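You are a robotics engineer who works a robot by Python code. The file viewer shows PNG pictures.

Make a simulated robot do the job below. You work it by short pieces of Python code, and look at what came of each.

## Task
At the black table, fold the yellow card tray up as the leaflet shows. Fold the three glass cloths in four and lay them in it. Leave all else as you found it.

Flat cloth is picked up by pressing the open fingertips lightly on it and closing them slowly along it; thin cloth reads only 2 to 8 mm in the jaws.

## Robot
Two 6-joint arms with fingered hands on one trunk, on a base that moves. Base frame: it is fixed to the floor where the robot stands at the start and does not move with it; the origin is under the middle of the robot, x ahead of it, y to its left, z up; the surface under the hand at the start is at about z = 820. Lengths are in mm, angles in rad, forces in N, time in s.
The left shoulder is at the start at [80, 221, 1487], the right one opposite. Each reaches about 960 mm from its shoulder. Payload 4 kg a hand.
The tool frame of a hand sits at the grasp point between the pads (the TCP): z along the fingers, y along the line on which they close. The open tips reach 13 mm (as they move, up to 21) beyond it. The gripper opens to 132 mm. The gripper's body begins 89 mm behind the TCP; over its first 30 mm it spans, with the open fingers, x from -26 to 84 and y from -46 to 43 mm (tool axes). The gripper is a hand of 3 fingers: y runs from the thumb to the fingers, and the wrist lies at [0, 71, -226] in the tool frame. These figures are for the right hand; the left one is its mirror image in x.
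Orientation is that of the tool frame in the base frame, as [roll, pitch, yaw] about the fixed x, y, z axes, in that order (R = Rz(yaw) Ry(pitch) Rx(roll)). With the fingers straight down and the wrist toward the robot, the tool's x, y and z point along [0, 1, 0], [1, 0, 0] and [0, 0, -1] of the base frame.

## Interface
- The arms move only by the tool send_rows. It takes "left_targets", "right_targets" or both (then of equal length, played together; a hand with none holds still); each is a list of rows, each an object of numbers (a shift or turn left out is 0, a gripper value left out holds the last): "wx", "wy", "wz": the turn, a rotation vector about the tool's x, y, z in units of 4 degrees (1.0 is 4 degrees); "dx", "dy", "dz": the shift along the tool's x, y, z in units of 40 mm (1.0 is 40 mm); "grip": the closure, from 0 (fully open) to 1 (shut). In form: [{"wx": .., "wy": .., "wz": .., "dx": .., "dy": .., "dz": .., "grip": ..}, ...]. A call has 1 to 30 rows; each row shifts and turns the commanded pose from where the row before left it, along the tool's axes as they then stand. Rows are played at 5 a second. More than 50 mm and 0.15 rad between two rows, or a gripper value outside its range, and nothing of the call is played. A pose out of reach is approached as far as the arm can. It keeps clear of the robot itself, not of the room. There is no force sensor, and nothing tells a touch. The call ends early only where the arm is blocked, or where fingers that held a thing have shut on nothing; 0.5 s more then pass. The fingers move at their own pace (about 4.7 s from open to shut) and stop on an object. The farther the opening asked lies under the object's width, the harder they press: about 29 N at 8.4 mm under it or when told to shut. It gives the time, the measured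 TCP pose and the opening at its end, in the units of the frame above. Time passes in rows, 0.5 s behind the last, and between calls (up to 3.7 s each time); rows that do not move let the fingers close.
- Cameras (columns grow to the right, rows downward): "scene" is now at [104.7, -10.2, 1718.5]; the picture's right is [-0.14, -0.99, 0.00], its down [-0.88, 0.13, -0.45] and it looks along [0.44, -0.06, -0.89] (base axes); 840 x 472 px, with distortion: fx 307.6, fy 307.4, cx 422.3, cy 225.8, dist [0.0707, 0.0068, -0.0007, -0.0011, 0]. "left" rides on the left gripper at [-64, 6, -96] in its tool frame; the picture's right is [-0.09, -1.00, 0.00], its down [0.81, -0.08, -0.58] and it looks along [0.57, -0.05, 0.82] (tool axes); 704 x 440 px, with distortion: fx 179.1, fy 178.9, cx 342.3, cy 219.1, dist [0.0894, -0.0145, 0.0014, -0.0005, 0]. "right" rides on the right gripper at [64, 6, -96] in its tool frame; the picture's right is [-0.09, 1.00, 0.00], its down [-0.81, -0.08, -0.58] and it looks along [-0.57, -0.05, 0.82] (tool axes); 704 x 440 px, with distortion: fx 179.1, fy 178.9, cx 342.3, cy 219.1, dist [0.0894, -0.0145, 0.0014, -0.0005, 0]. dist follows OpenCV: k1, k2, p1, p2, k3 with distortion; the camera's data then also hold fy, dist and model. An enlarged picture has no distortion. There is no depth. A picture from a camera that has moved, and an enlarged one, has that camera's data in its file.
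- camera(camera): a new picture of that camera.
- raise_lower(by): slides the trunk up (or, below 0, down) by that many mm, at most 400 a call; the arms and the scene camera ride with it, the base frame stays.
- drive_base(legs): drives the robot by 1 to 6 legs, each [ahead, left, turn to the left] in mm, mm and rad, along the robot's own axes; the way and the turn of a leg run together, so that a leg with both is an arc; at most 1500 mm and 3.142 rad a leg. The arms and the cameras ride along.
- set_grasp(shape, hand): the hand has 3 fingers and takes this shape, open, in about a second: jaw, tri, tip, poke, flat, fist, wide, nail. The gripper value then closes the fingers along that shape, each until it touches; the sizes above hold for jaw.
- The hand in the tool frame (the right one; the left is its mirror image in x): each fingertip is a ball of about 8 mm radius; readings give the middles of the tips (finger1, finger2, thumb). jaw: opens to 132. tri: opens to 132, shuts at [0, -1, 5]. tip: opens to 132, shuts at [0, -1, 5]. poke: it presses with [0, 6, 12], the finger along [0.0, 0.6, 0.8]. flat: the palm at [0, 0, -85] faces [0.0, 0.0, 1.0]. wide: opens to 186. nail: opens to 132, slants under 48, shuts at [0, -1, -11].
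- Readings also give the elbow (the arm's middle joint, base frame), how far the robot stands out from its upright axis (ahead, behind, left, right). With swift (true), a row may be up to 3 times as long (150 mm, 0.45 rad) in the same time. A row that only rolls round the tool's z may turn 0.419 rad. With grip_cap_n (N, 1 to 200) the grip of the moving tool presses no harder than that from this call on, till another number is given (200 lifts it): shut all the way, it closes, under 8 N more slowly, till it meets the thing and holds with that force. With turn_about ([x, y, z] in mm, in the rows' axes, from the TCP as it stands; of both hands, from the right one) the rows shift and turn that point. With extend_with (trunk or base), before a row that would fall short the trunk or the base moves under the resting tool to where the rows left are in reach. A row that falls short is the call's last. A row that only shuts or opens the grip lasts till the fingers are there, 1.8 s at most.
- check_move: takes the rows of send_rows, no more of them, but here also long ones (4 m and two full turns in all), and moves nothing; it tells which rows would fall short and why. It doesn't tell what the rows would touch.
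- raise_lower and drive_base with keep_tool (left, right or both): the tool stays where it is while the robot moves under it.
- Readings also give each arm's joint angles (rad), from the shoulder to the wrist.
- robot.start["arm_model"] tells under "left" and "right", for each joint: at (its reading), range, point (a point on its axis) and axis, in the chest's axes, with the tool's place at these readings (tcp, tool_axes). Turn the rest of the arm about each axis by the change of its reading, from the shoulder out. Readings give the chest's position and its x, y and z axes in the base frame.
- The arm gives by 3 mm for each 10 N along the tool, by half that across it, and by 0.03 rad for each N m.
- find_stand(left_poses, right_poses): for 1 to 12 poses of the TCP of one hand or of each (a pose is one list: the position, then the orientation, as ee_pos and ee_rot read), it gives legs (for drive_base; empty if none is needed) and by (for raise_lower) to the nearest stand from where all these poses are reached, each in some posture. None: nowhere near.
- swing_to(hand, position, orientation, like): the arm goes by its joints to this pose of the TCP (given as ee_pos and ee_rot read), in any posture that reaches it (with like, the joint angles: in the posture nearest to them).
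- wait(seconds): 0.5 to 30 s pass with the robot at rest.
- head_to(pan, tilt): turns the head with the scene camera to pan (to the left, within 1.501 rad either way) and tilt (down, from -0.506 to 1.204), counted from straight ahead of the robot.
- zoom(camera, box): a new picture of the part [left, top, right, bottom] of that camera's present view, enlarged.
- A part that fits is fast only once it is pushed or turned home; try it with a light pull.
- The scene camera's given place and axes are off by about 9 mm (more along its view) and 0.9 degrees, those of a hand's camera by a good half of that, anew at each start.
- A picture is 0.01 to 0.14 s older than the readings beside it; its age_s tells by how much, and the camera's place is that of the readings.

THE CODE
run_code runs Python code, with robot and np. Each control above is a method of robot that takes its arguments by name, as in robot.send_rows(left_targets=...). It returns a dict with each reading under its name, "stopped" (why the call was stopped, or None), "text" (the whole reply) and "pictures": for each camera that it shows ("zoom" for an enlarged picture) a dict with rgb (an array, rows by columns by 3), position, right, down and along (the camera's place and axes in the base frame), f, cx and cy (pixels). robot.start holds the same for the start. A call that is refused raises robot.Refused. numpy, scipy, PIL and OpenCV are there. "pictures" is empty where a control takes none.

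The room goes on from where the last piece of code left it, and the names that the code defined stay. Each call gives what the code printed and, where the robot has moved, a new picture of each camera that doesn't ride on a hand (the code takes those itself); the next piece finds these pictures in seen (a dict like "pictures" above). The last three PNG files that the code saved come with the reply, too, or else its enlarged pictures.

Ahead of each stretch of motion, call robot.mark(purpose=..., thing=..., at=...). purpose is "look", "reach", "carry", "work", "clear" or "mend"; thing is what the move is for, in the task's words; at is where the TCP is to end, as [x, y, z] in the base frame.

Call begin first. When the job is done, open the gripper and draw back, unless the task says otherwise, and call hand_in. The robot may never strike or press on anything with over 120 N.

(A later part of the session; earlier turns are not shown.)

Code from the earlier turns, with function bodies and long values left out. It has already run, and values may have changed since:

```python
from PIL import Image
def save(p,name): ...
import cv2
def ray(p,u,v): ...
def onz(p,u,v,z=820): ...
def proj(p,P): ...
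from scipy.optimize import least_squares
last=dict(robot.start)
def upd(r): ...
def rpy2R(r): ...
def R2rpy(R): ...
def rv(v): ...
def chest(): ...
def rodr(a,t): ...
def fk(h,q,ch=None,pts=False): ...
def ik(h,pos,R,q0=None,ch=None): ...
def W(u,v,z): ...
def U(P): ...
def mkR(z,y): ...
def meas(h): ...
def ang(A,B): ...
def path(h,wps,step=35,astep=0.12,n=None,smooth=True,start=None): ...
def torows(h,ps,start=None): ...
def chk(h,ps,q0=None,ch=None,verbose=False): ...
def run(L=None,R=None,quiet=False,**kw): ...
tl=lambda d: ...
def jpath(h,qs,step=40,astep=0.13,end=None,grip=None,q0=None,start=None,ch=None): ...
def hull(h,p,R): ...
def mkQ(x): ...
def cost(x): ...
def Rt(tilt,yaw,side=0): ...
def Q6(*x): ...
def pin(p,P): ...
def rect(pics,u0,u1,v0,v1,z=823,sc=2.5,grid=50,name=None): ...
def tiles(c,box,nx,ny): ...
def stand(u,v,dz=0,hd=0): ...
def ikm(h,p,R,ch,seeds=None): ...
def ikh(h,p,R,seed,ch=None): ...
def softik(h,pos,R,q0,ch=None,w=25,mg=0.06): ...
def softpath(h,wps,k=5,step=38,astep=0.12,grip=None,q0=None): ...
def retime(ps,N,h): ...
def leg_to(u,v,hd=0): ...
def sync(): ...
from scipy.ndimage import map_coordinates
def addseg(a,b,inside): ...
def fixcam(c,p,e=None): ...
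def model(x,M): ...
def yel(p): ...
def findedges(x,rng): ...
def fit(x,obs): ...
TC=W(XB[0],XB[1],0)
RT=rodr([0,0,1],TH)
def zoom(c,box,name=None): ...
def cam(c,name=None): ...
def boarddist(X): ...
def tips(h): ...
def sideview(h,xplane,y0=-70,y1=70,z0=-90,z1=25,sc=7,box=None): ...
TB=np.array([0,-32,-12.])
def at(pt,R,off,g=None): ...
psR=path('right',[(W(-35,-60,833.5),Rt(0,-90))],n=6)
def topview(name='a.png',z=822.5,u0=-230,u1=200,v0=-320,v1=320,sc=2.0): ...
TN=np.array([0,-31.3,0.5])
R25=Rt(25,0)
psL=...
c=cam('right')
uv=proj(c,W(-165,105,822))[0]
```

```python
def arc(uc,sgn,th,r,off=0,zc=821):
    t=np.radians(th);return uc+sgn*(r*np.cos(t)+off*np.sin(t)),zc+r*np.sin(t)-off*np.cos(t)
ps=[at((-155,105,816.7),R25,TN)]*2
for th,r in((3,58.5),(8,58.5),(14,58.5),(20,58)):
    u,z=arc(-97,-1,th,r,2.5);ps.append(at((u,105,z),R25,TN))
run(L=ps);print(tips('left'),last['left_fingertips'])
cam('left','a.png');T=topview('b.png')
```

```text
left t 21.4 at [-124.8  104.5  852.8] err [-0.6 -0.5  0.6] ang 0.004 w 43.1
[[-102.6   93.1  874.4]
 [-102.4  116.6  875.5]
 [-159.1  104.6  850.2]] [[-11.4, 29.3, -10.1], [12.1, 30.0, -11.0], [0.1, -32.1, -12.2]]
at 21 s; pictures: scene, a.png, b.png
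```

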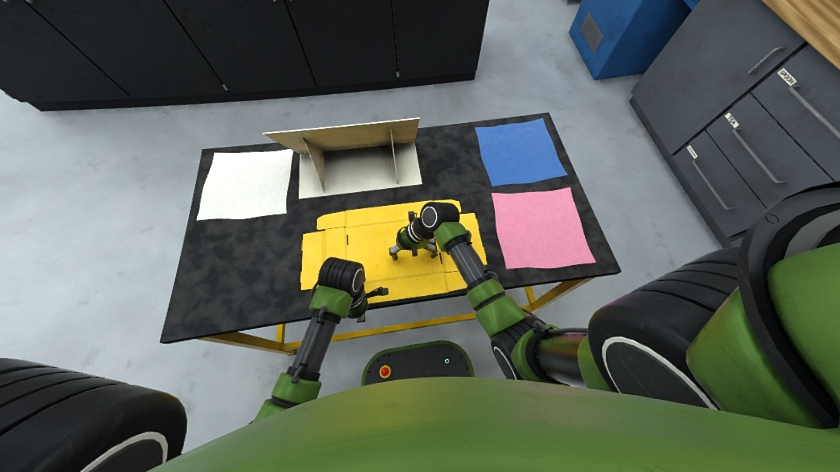

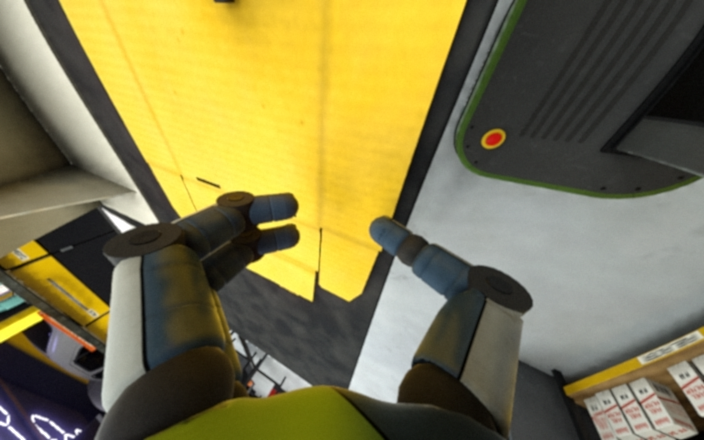

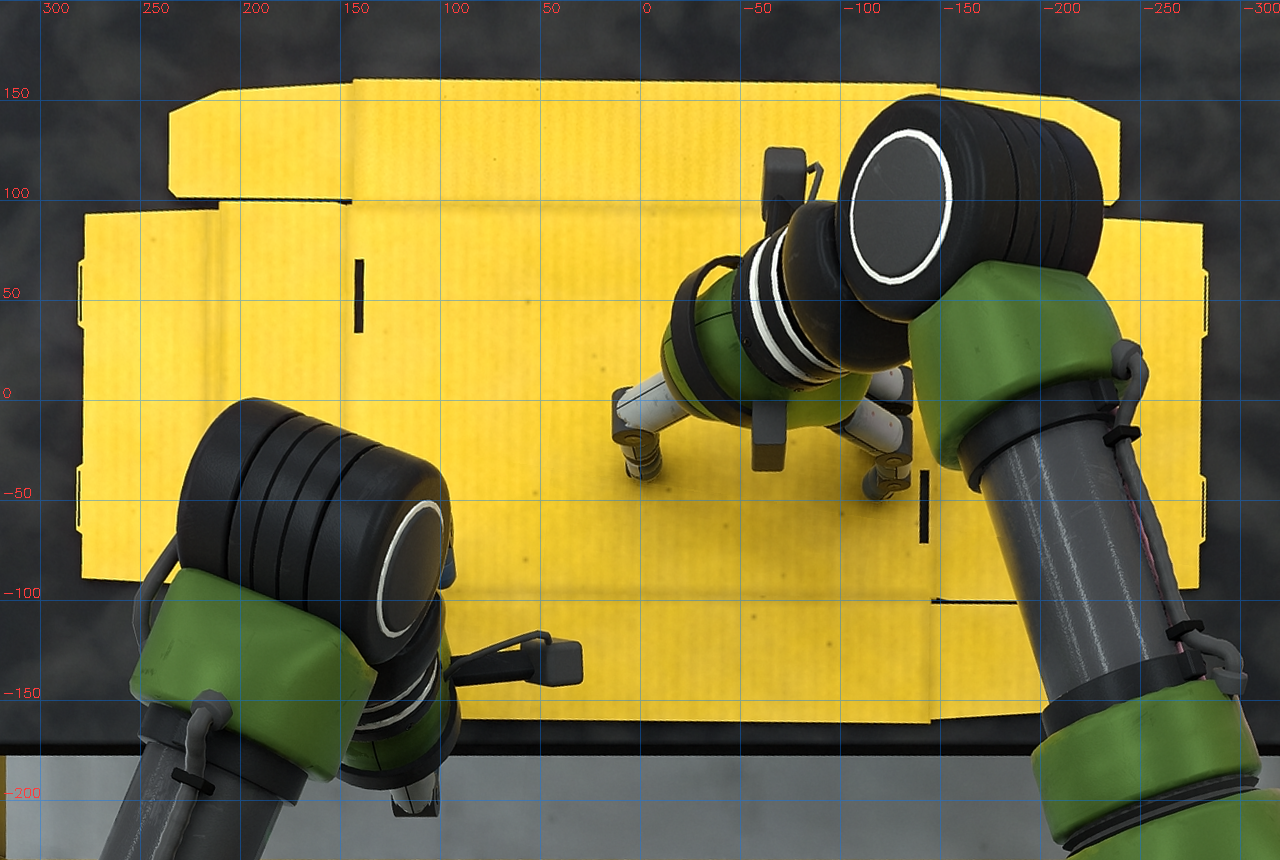

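```python
RH=Rt(0,-90)
robot.mark(purpose='mend',thing='yellow card tray',at=W(-60,-52,833).tolist())
psR=[(W(-32,-57,840),RH,0.0),(W(-28,-54,842),RH,0.0),(W(-25,-52,842),RH,0.0)]+[(W(-25,-52,z),RH,0.0) for z in(841,840,839,838,835,832.5)]
psL=path('left',[at((-205,105,848),Rt(31,0),TB),at((-218,105,811),Rt(34,0),TB)],n=9)
chk('left',psL)
run(L=psL,R=psR);print(tips('right'))
run(R=path('right',[(W(-61,-52,832.5),RH)],n=6));print(tips('right'))
T=topview('a.png');cam('left','b.png');
```

```text
left rows 9 ik err 0.0 margin 0.22 max dq 0.05 end q [-0.61, -0.54, 1.92, 0.06, -1.47, 0.6]
left t 24.0 at [-185.7  105.2  819.1] err [-0.9  0.2  0.2] ang 0.003 w 43.1
right t 24.0 at [-25.5 -52.3 834.2] err [-0.5 -0.3  1.7] ang 0.003 w 130.5
[[ -14.  -127.4  829.5]
 [ -37.5 -128.   829.4]
 [ -25.5   23.8  830.2]]
right t 25.9 at [-60.2 -52.3 834.6] err [ 0.8 -0.3  2.1] ang 0.004 w 131.8
[[ -47.8 -126.2  830.3]
 [ -73.1 -126.9  829.9]
 [ -59.9   22.6  830.9]]
at 26 s; pictures: scene, a.png, b.png
```

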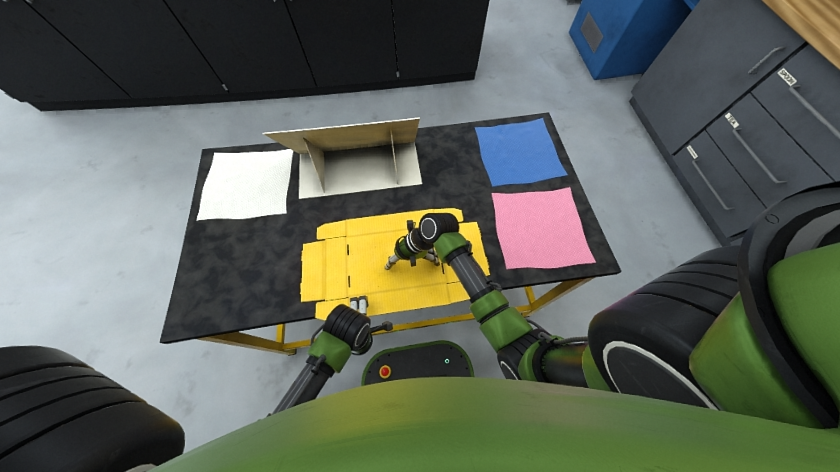

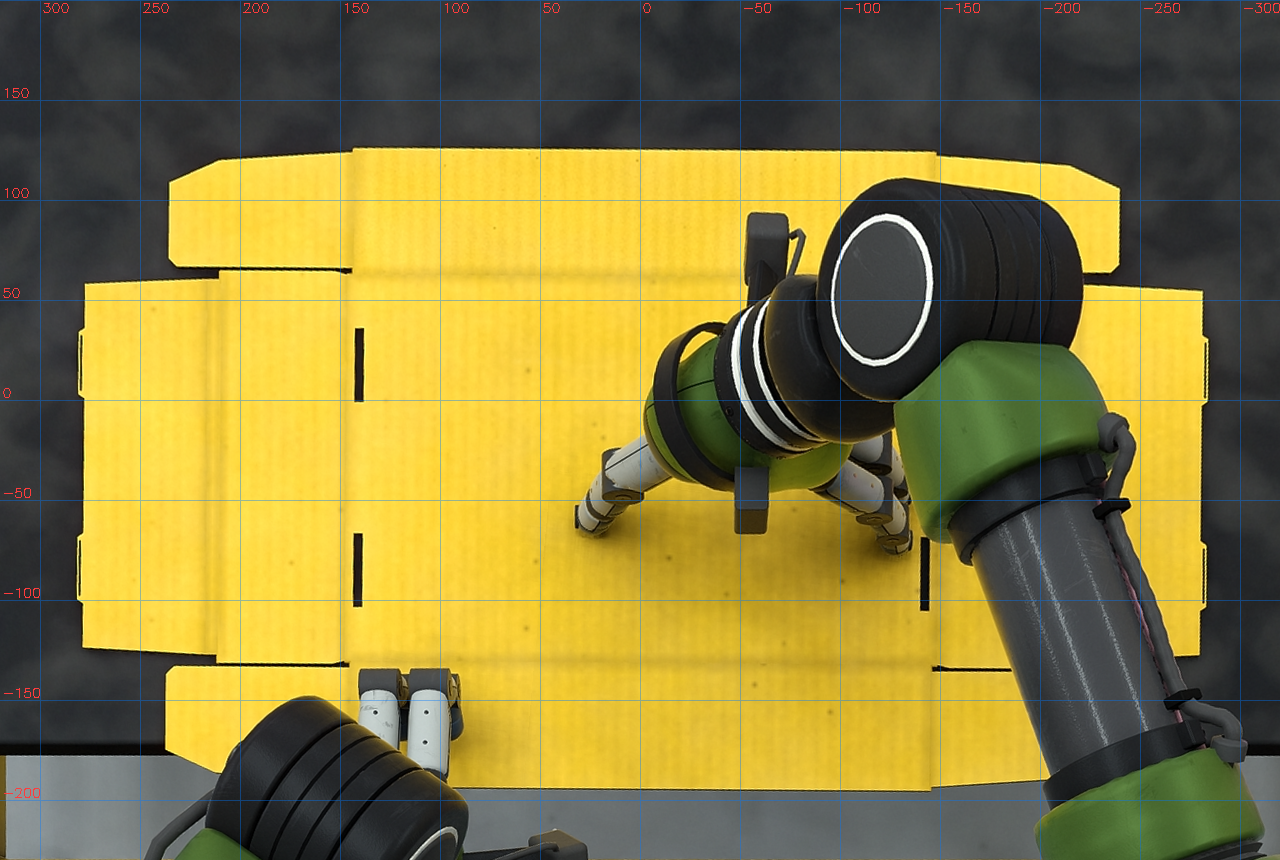

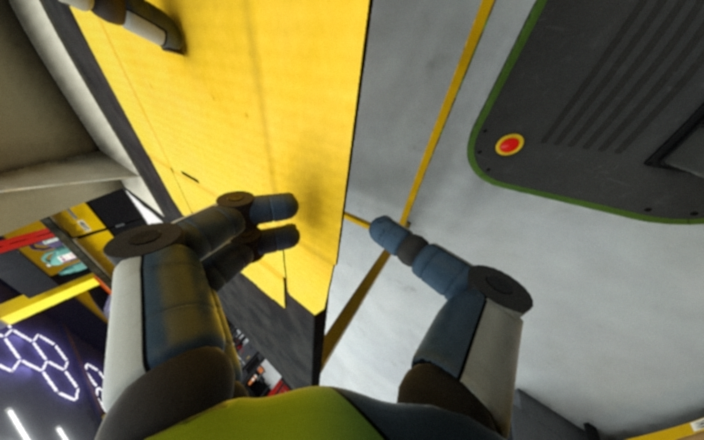

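```python
uc=-130.7
ps=[at((-203,105,809),Rt(34,0),TB),at((-187,105,809),Rt(34,0),TB)]
for th in np.arange(8,104.1,8):
    r=np.interp(th,[0,50,104],[56,50,48]);u,z=arc(uc,-1,th,r,10)
    ps.append(at((u,105,z),Rt(np.interp(th,[0,104],[34,32]),0),TB))
ps+=[ps[-1]]
chk('left',ps)
robot.mark(purpose='work',thing='yellow card tray, near long wall',at=ps[-1][0].tolist())
run(L=ps,R=[(W(-61,-52,830.5),RH,None)]);print(tips('left'))
pa=cam('left','a.png');Ta=topview('b.png');pra=cam('right','c.png')
```

```text
left rows 16 ik err 0.0 margin 0.24 max dq 0.06 end q [-0.39, -0.34, 1.97, 0.05, -1.77, 0.4]
left t 29.7 at [-97.5 105.6 876.7] err [-2.2  0.6 -0.1] ang 0.006 w 42.0
right t 29.7 at [-59.3 -52.5 834.2] err [ 1.7 -0.5  3.7] ang 0.010 w 130.5
[[ -78.1   94.1  900.8]
 [ -77.8  117.6  901.9]
 [-128.3  105.9  871.9]]
at 30 s; pictures: scene, a.png, b.png, c.png
```

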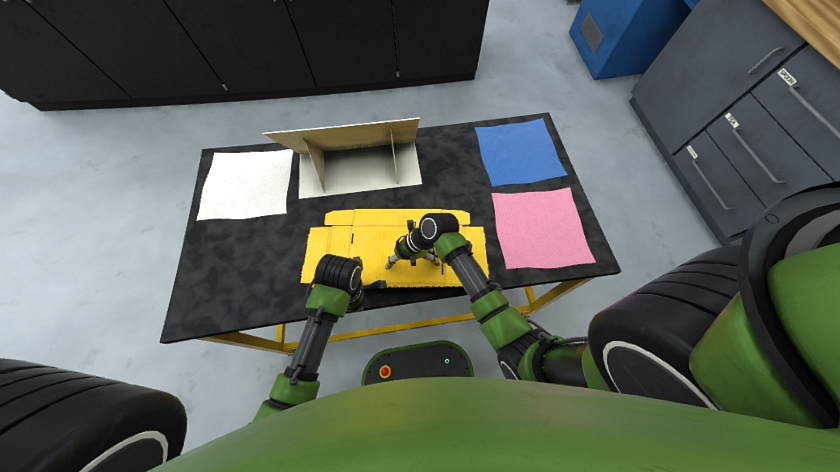

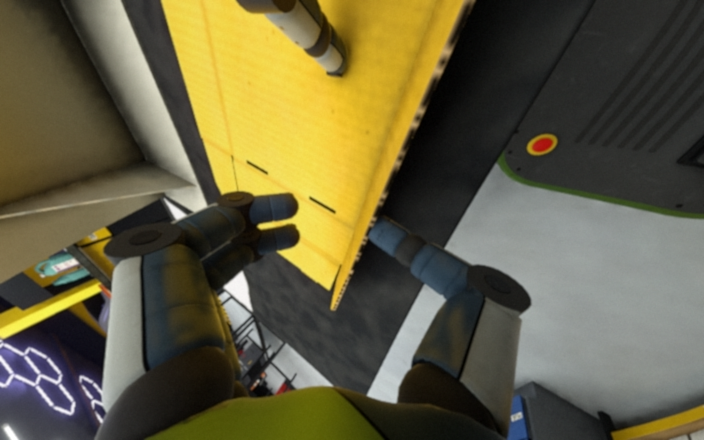

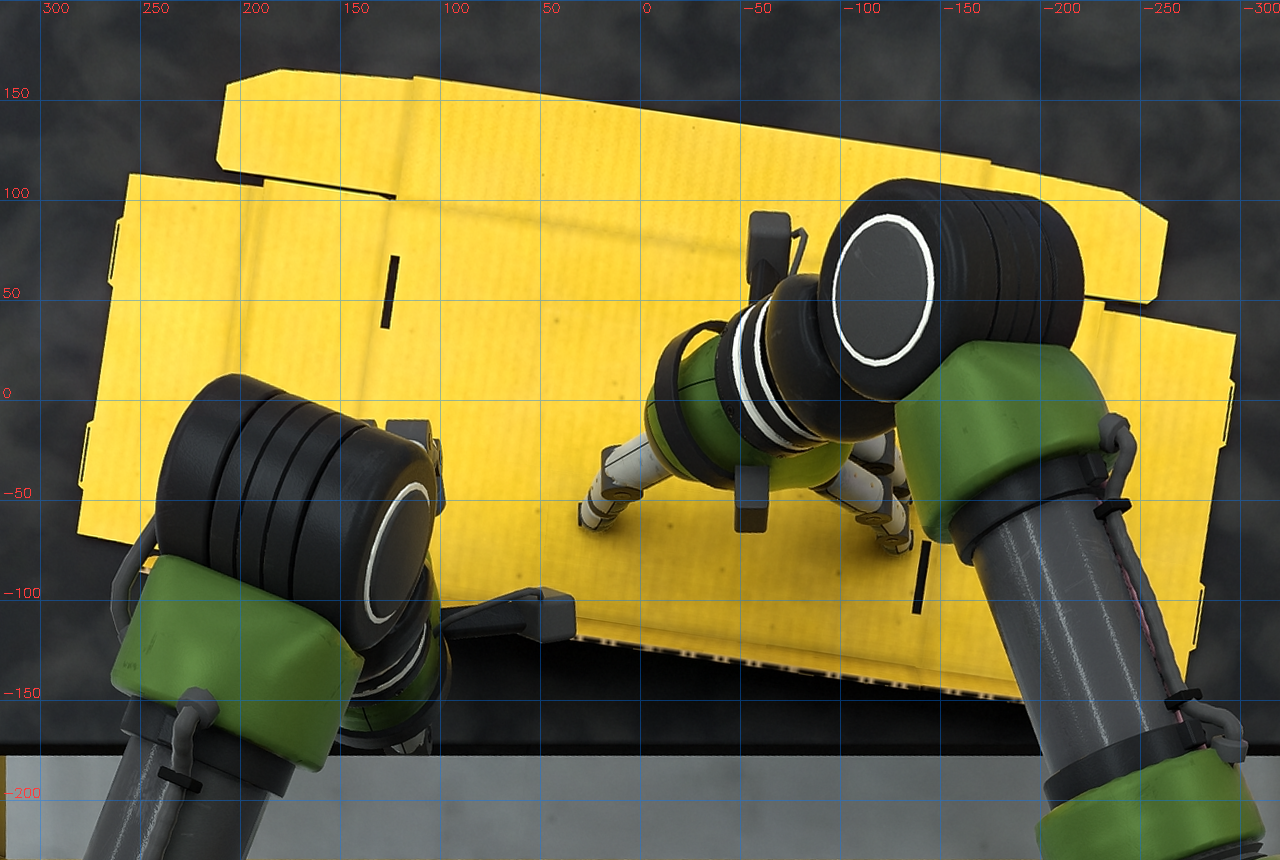

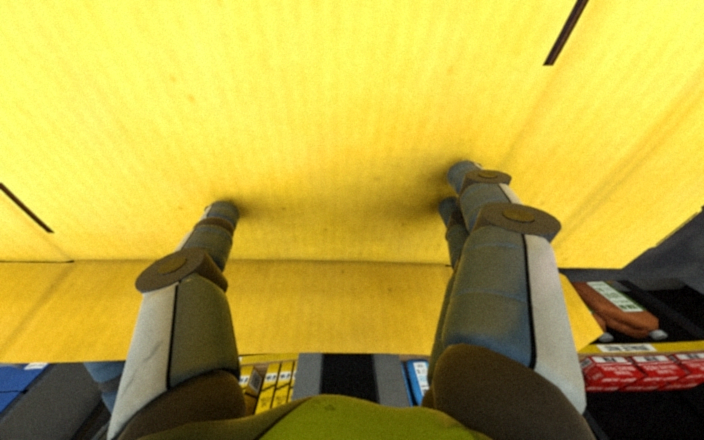

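```python
ZH=820.8   # hinge height (mid card)
S=dict(u=-14.,v=-5.,yaw=-8.,tilt=0.,N=70.,F=0.,NL=0.,NR=0.,FL=0.,FR=0.,L1=0.,L2=0.,L3=0.,R1=0.,R2=0.,R3=0.)
def hinge(P,o,a,deg): return (np.array(P,float)-o)@rodr(np.array(a,float),np.radians(deg)).T+o
def panels(S,dz=0):
    out={}
    def P(l): return np.array([[a,b,dz] for a,b in l],float)
    out['base']=P([(97,148),(97,-148),(-97,-148),(-97,148)])
    for su in(1,-1):
        for sv in(1,-1): out['slot%d%d'%(su,sv)]=P([(su*32.6,sv*139.2),(su*69.4,sv*139.2),(su*69.4,sv*143.8),(su*32.6,sv*143.8)])
    for n,su in(('N',-1),('F',1)):
        f=lambda X:hinge(X,np.array([su*97,0,0]),[0,-su,0],S[n])
        out[n]=f(P([(su*97,145.5),(su*159.8,145.5),(su*159.8,-145.5),(su*97,-145.5)]))
        for m,sv in(('L',1),('R',-1)):
            E=P([(su*a,sv*b) for a,b in[(100,145.5),(157.6,145.5),(152.8,212.2),(141.6,237.2),(103.8,237.2),(100,233.4)]])
            out[n+m]=f(hinge(E,np.array([0,sv*145.5,0]),[sv,0,0],S[n+m]))
    for m,sv in(('L',1),('R',-1)):
        f1=lambda X:hinge(X,np.array([0,sv*148,0]),[sv,0,0],S[m+'1'])
        f2=lambda X:f1(hinge(X,np.array([0,sv*211.5,0]),[sv,0,0],S[m+'2']))
        f3=lambda X:f2(hinge(X,np.array([0,sv*217.5,0]),[sv,0,0],S[m+'3']))
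        out[m+'1']=f1(P([(98,sv*148),(98,sv*211.5),(-98,sv*211.5),(-98,sv*148)]))
        out[m+'2']=f2(P([(93.7,sv*211.5),(93.5,sv*217.5),(-93.5,sv*217.5),(-93.7,sv*211.5)]))
        e=[(93.5,217.5),(90.8,279),(68.6,279),(66.6,281.9),(35.4,281.9),(33.4,279)]
        out[m+'3']=f3(P([(a,sv*b) for a,b in e]+[(-a,sv*b) for a,b in e[::-1]]))
    return out
def B2T(S,X):
    X=np.atleast_2d(np.array(X,float))@rodr([0,0,1],np.radians(S['yaw'])).T+np.array([S['u'],S['v'],ZH])
    if S['tilt']: X=hinge(X,np.array([-172,0,819.3]),[0,-1,0],S['tilt'])
    return X
def T2W(X): return TC+np.atleast_2d(X)@RT.T
def PJ(p,P): return proj(p,P) if p.get('dist') is not None else pin(p,np.atleast_2d(P))
def overlay(p,S,name=None,dz=1.5,up=1):
    im=np.asarray(p['rgb']).astype(np.uint8).copy()
    if up!=1: im=cv2.resize(im,None,fx=up,fy=up,interpolation=cv2.INTER_CUBIC)
    for n,X in panels(S,dz).items():
        X=np.vstack([X,X[:1]]);Y=np.vstack([np.linspace(X[i],X[i+1],12) for i in range(len(X)-1)]);Pw=T2W(B2T(S,Y))
        d=Pw-p['position'];ok=(d@p['along'])>0.35*np.linalg.norm(d,axis=1);uv=(PJ(p,Pw)+0.5)*up-0.5
        for i in range(len(uv)-1):
            if ok[i] and ok[i+1]: cv2.line(im,tuple((uv[i]*16).astype(int)),tuple((uv[i+1]*16).astype(int)),(255,0,0) if n[0] in'NF' else (0,90,255),1,cv2.LINE_AA,4)
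    if name: Image.fromarray(im).save(name)
    return im
def fitS(S,pics,free,use,rngs=(6,3,2),dz=1.5,verbose=True):
    """edge fit: yellow inside vs dark outside, on the outer edges of the named panels"""
    S=dict(S);YE=[yel(p) for p in pics]
    def samples(S):
        pn=panels(S,dz);A=[];Tn=[];C=[]
        for n in pn:
            if not any(n.startswith(k) if k=='slot' else n==k for k in use): continue
            X=pn[n];c=X.mean(0)
            for i in range(len(X)):
                a,b=X[i],X[(i+1)%len(X)];L=np.linalg.norm(b-a)
                if L<12: continue
                for t in np.linspace(2.5/L,1-2.5/L,max(2,int(round(L,1)/8))):
                    m=a+(b-a)*t;tt=(b-a)/L;ii=c-m;ii-=tt*(ii@tt);ii/=np.linalg.norm(ii)
                    A.append(m);Tn.append(m+tt);C.append(m+(-ii if n.startswith('slot') else ii))
        return [T2W(B2T(S,np.array(Z))) for Z in(A,Tn,C)]
    for rng in rngs:
        A,Tn,C=samples(S);obs=[]
        for k,q in enumerate(pics):
            zc=(A-q['position'])@q['along'];uv=PJ(q,A);t=PJ(q,Tn)-uv;ii=PJ(q,C)-uv;px=np.linalg.norm(t,axis=1)
            t/=px[:,None];n=np.stack([-t[:,1],t[:,0]],1);sc=(n*ii).sum(1);n*=np.sign(sc)[:,None];sc=q['f']/np.maximum(zc,1);H,Wd=YE[k].shape
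            for j in np.where((zc>20)&(uv[:,0]>8)&(uv[:,1]>8)&(uv[:,0]<Wd-8)&(uv[:,1]<H-8))[0]:
                s=np.arange(-rng*sc[j]-1,rng*sc[j]+1,0.25);pts=uv[j]+s[:,None]*n[j]
                y=map_coordinates(YE[k],[pts[:,1],pts[:,0]],order=1,mode='nearest')
                if y.max()<70 or y.min()>30: continue
                th=y.max()*0.55;cr=np.where((y[:-1]<th)&(y[1:]>=th))[0]
                if len(cr)!=1: continue
                i=cr[0];obs.append((k,j,uv[j]+n[j]*(s[i]+0.25*(th-y[i])/(y[i+1]-y[i])),n[j],sc[j]))
        K,J,E,Nn,Sc=[np.array([o[i] for o in obs]) for i in range(5)]
        def f(x):
            S2=dict(S);S2.update(zip(free,x));A=samples(S2)[0];r=np.zeros(len(K))
            for k in np.unique(K):
                m=K==k;r[m]=((PJ(pics[k],A[J[m]])-E[m])*Nn[m]).sum(1)/Sc[m]
            return r
        s=least_squares(f,[S[k] for k in free],loss='cauchy',f_scale=0.6,diff_step=None,max_nfev=15);S.update(zip(free,map(float,s.x)))
    if verbose: print('fit n',len(obs),'med %.2f'%np.median(np.abs(s.fun)),{k:round(S[k],1) for k in free})
    return S
S.update(u=-15.5,v=-6,yaw=-8.3)
S=fitS(S,Ta,['u','v','yaw'],['F','FL','FR','L3','R3','slot'],rngs=(8,4,2))
overlay(pa,S,'a.png',up=2);overlay(pra,S,'b.png',up=2);
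```

```text
fit n 164 med 0.19 {'u': -16.7, 'v': -7.9, 'yaw': -8.3}
at 30 s; pictures: a.png, b.png
```

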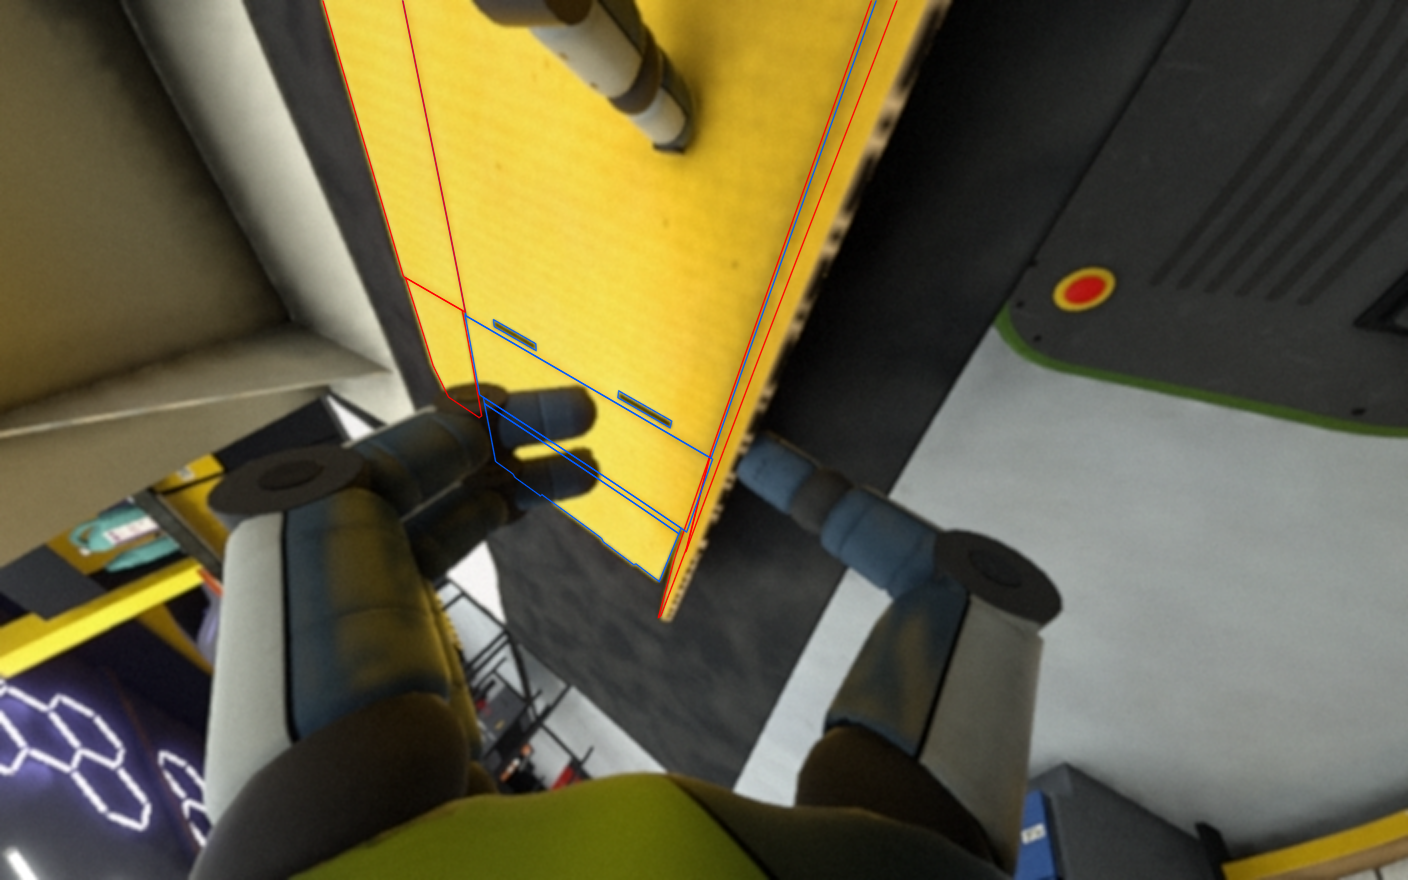

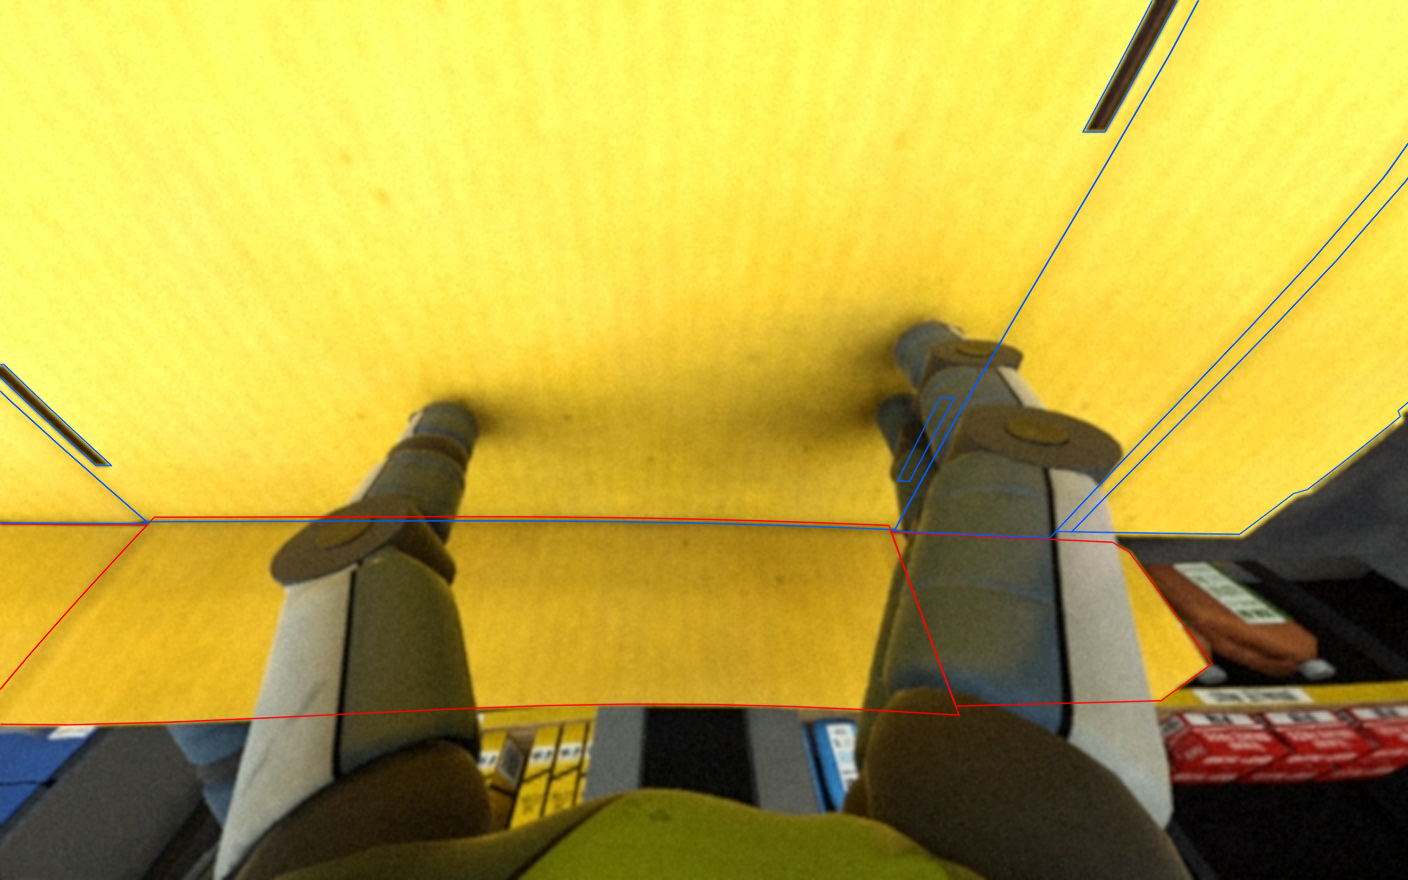

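```python
def Bp(x,y,z): return B2T(S,[x,y,z-ZH])[0]
def atB(x,y,z,R,off=(0,0,0),g=None): return at(Bp(x,y,z),R,off,g)
yw=S['yaw']
def RB(tilt,yaw,side=0): return RT@rodr([0,0,1],np.radians(S['yaw']))@RT.T@Rt(tilt,yaw,side)
def toB(P): return (np.atleast_2d(P)-np.array([S['u'],S['v'],0]))@rodr([0,0,1],np.radians(S['yaw']))
print(toB(tips('left')),toB(tips('right')))
robot.mark(purpose='mend',thing='yellow card tray',at=atB(42,25,829,RB(0,-90))[0].tolist())
psL=path('left',[atB(-152,85,858,RB(32,0),TB)],n=4)
psR=[(W(-60,-52,831),RH,None)]*2+path('right',[(W(-58,-50,843),RH),atB(38,22,844,RB(0,-90)),atB(42,25,836,RB(0,-90))],n=6)+[atB(42,25,z,RB(0,-90)) for z in(831,828)]
chk('right',psR)
run(L=psL,R=psR);print(toB(tips('left')),toB(tips('right')))
Ta=topview('b.png');S=fitS(S,Ta,['u','v','yaw'],['F','FL','FR','L3','R3','slot'],rngs=(4,2))
def wallangle(p,u,v,n):
    o,d=ray(p,u,v);su=-1 if n=='N' else 1;best=[]
    for th in np.arange(0,150,0.25):
        S2=dict(S);S2[n]=th;X=T2W(B2T(S2,panels(S2,1.5)[n]));a,b=X[1],X[2];nn=np.cross(b-a,d);nn/=np.linalg.norm(nn);best.append(abs((a-o)@nn))
    best=np.array(best);i=[k for k in range(1,len(best)-1) if best[k]<best[k-1] and best[k]<=best[k+1]];return [(k*0.25,round(best[k],1)) for k in i]
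pa=cam('left');S['N']=50;overlay(pa,S,'a.png',up=2);
```

```text
[[ -75.4   92.1  900.8]
 [ -78.5  115.4  901.9]
 [-126.9   96.5  871.9]] [[ -13.3 -121.9  829.9]
 [ -38.3 -126.   829.5]
 [ -45.8   23.4  830.3]]
right rows 10 ik err 0.0 margin 0.67 max dq 0.08 end q [-0.41, 0.2, 1.26, 0.65, -1.14, 1.95]
left t 33.4 at [-121.9   93.1  865.6] err [-0.2 -0.2  0.8] ang 0.000 w 43.6
right t 33.4 at [ 29.3  11.1 834.1] err [0.8 0.3 6.1] ang 0.003 w 131.6
[[ -99.1   73.4  889.7]
 [ -99.    96.9  890.8]
 [-150.8   84.4  859.9]] [[ 55.3 -48.5 829.8]
 [ 30.  -49.2 829.4]
 [ 42.5 100.3 830. ]]
fit n 50 med 0.37 {'u': -16.3, 'v': -5.7, 'yaw': -9.5}
at 33 s; pictures: scene, b.png, a.png
```

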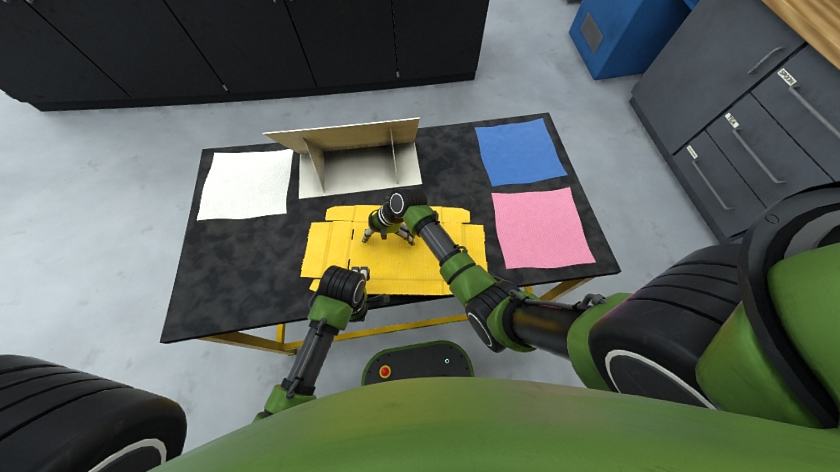

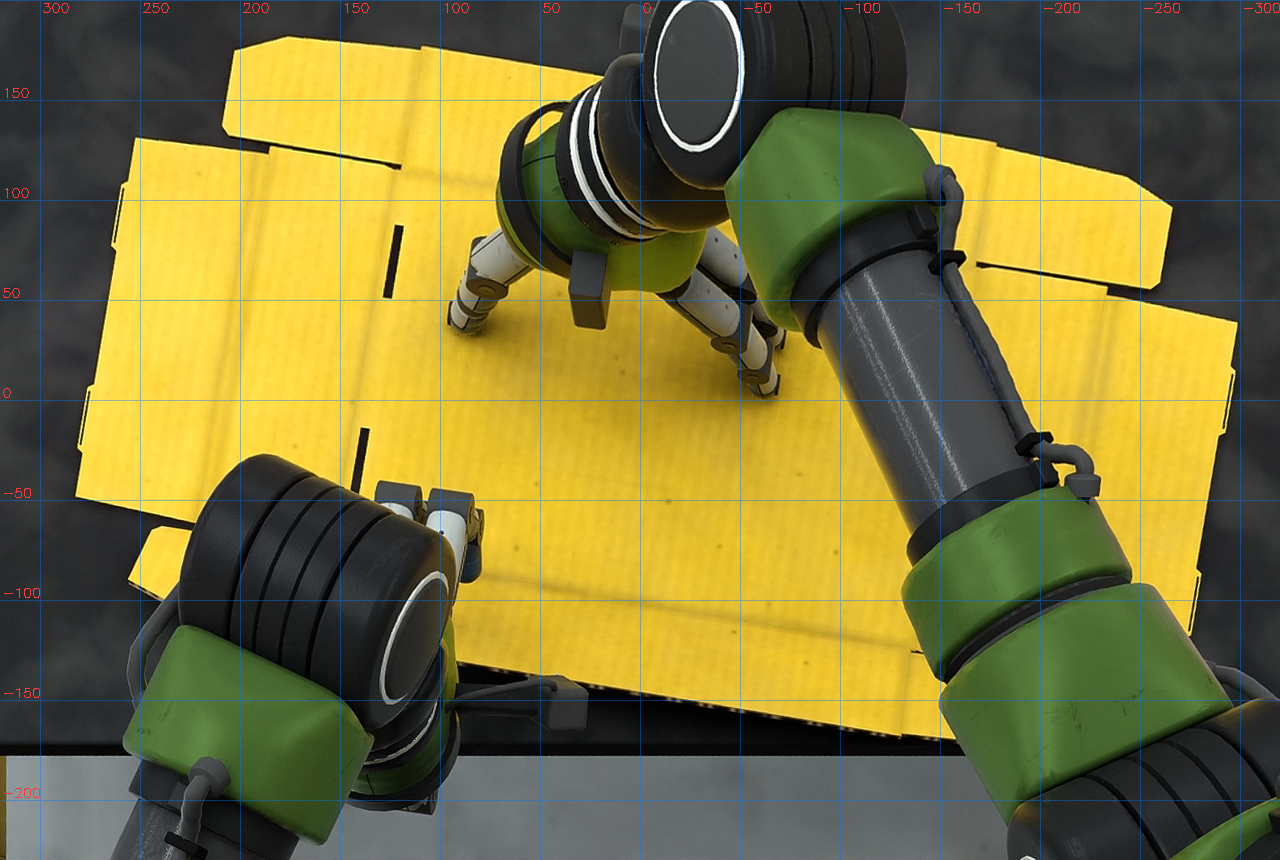

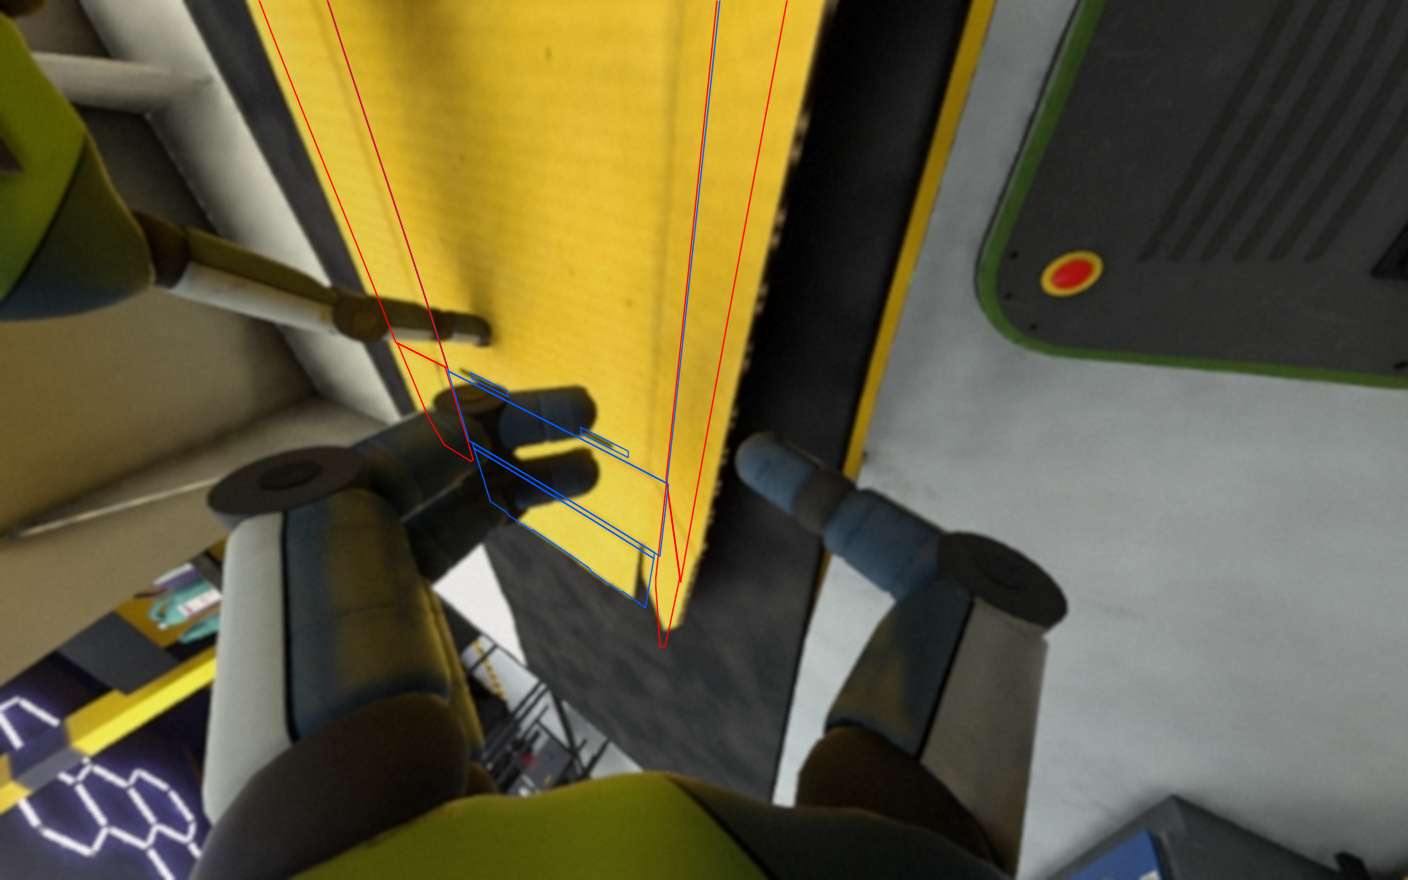

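```python
S.update(u=-5.1,v=-8.2,yaw=-9.46)
S=fitS(S,Ta,['u','v','yaw'],['F','FL','FR','L3','R3','slot'],rngs=(4,2))
print(wallangle(pa,400,25,'N'),wallangle(pa,372,160,'N'))
print(toB(tips('left')),toB(tips('right')))
zz=zoom('left',[320,130,440,250]);S['N']=38;overlay(zz,S,'a.png');overlay(cam('right'),S,'b.png',up=2);
```

```text
fit n 132 med 0.20 {'u': -4.2, 'v': -7.7, 'yaw': -9.5}
[(34.75, np.float64(0.0))] [(34.25, np.float64(0.0))]
[[-113.    69.   889.7]
 [-113.3   92.5  890.8]
 [-164.8   78.9  859.9]] [[ 44.1 -49.5 829.8]
 [ 18.8 -50.8 829.4]
 [ 28.   99.  830. ]]
at 33 s; pictures: a.png, b.png
```

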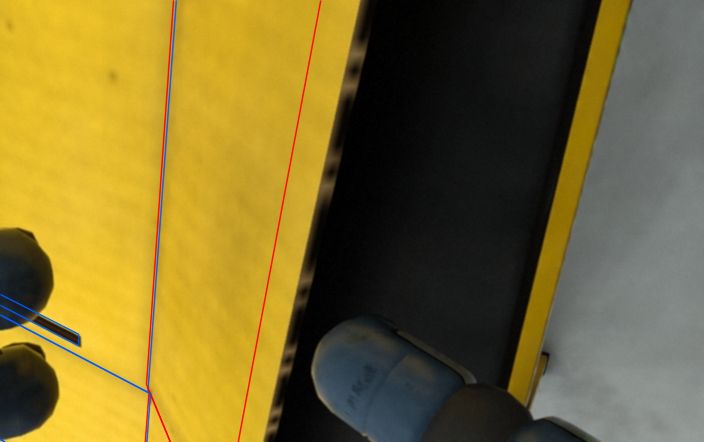

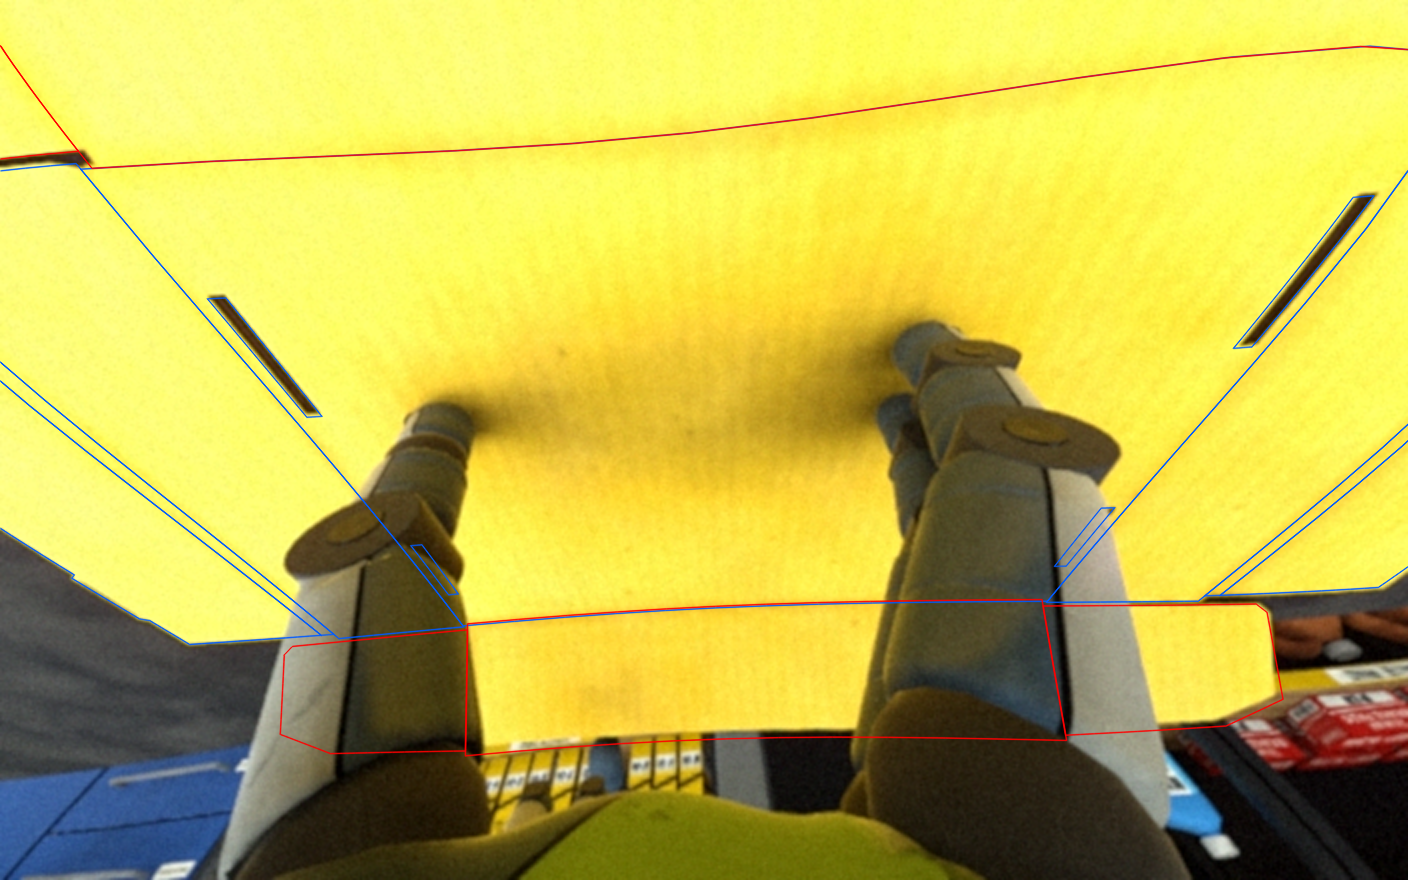

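```python
R32=RB(32,0)
ps=[atB(-164,86,846,R32,TB)]
for th in np.arange(35,125.1,9):
    r=np.interp(th,[35,70,125],[54,52,52]);u,z=arc(-97,-1,th,r,10)
    ps.append(atB(u,92,z,R32,TB))
ps+=[ps[-1]]
chk('left',ps)
robot.mark(purpose='work',thing='yellow card tray, near long wall',at=ps[-1][0].tolist())
run(L=ps);print(toB(tips('left')),toB(tips('right')))
Ta=topview('b.png');S=fitS(S,Ta,['u','v','yaw'],['F','FL','FR','L3','R3','slot'],rngs=(6,3,2))
S['N']=120;pa=cam('left');overlay(pa,S,'a.png',up=2);
```

```text
left rows 13 ik err 0.0 margin 0.20 max dq 0.06 end q [-0.33, -0.16, 1.82, 0.02, -1.8, 0.17]
left t 36.5 at [-31.3  90.4 876.9] err [-0.9  0.4  0.8] ang 0.004 w 41.8
[[-23.3  80.8 900.9]
 [-23.1 104.3 902. ]
 [-73.1  92.5 872.8]] [[ 46.5 -48.8 829.9]
 [ 21.2 -49.9 829.4]
 [ 32.   99.5 829.9]]
fit n 122 med 0.31 {'u': 0.3, 'v': -6.9, 'yaw': -10.6}
at 37 s; pictures: scene, b.png, a.png
```

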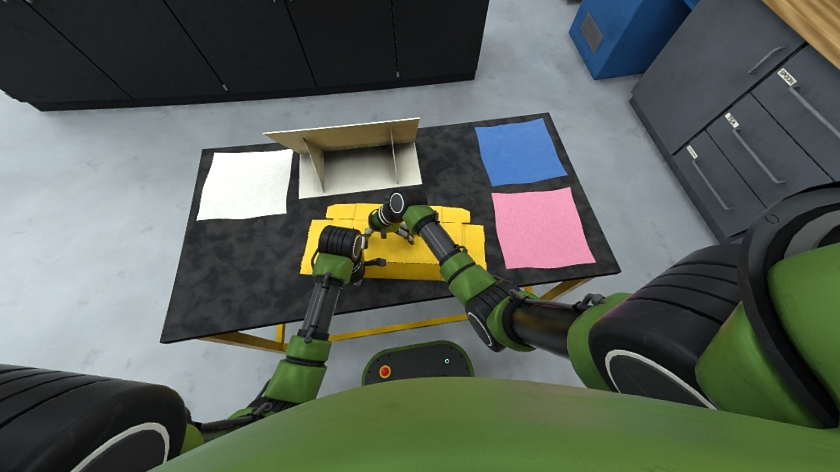

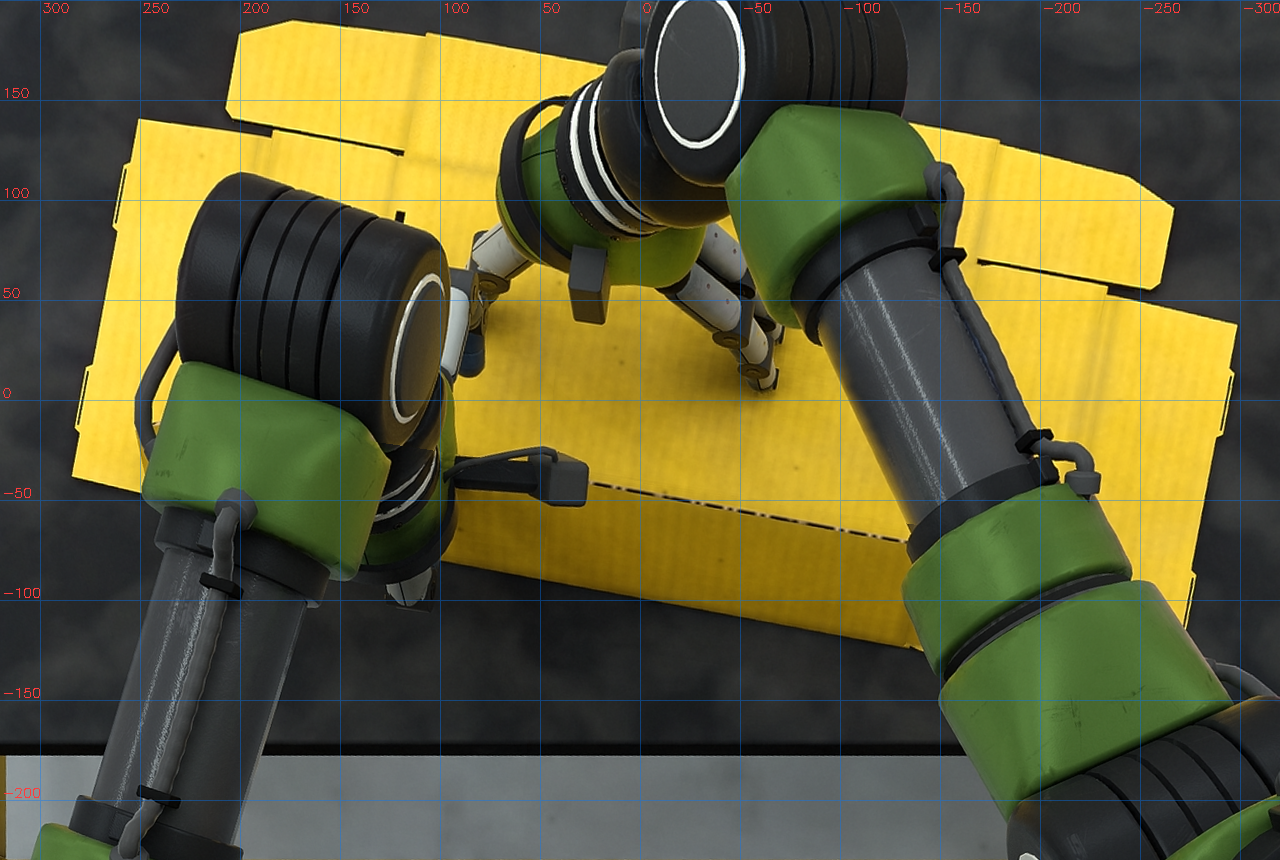

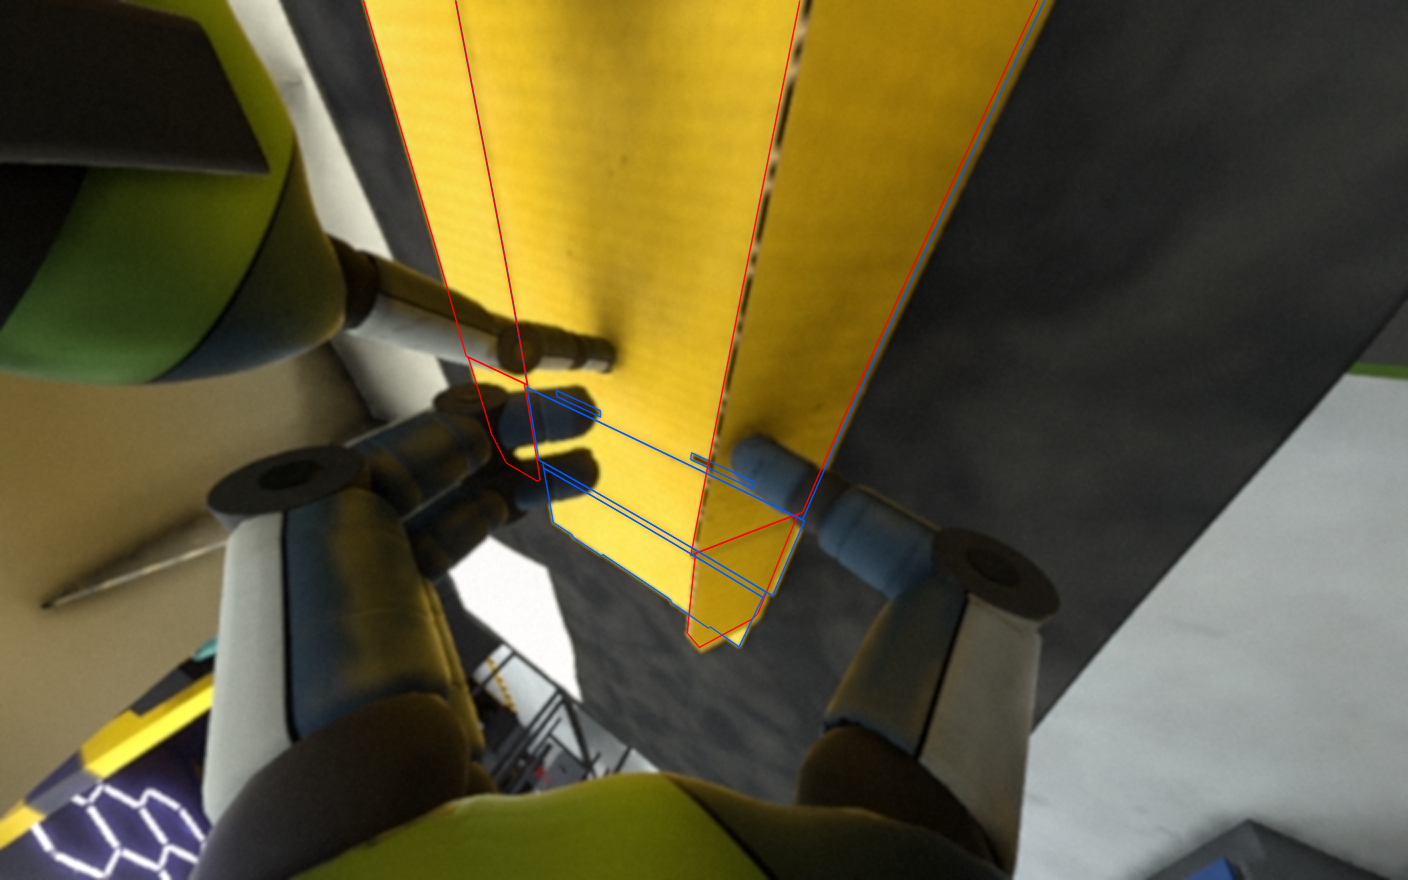

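```python
ps=[]
for th in (105,90,75,62):
    u,z=arc(-97,-1,th,52,10);ps.append(atB(u,92,z,RB(32,0),TB))
run(L=ps)
Ta=topview('b.png');S=fitS(S,Ta,['u','v','yaw'],['F','FL','FR','L3','R3','slot'],rngs=(6,3,2))
S['N']=80;pa=cam('left');overlay(pa,S,'a.png',up=2);print(toB(tips('left')))
```

```text
left t 37.9 at [-76.4 101.1 869.6] err [ 1.4 -0.3  0.6] ang 0.006 w 43.3
fit n 123 med 0.23 {'u': 0.2, 'v': -6.8, 'yaw': -10.7}
[[ -75.9   80.5  893.8]
 [ -75.9  104.   894.9]
 [-127.6   91.3  862.7]]
at 38 s; pictures: scene, b.png, a.png
```

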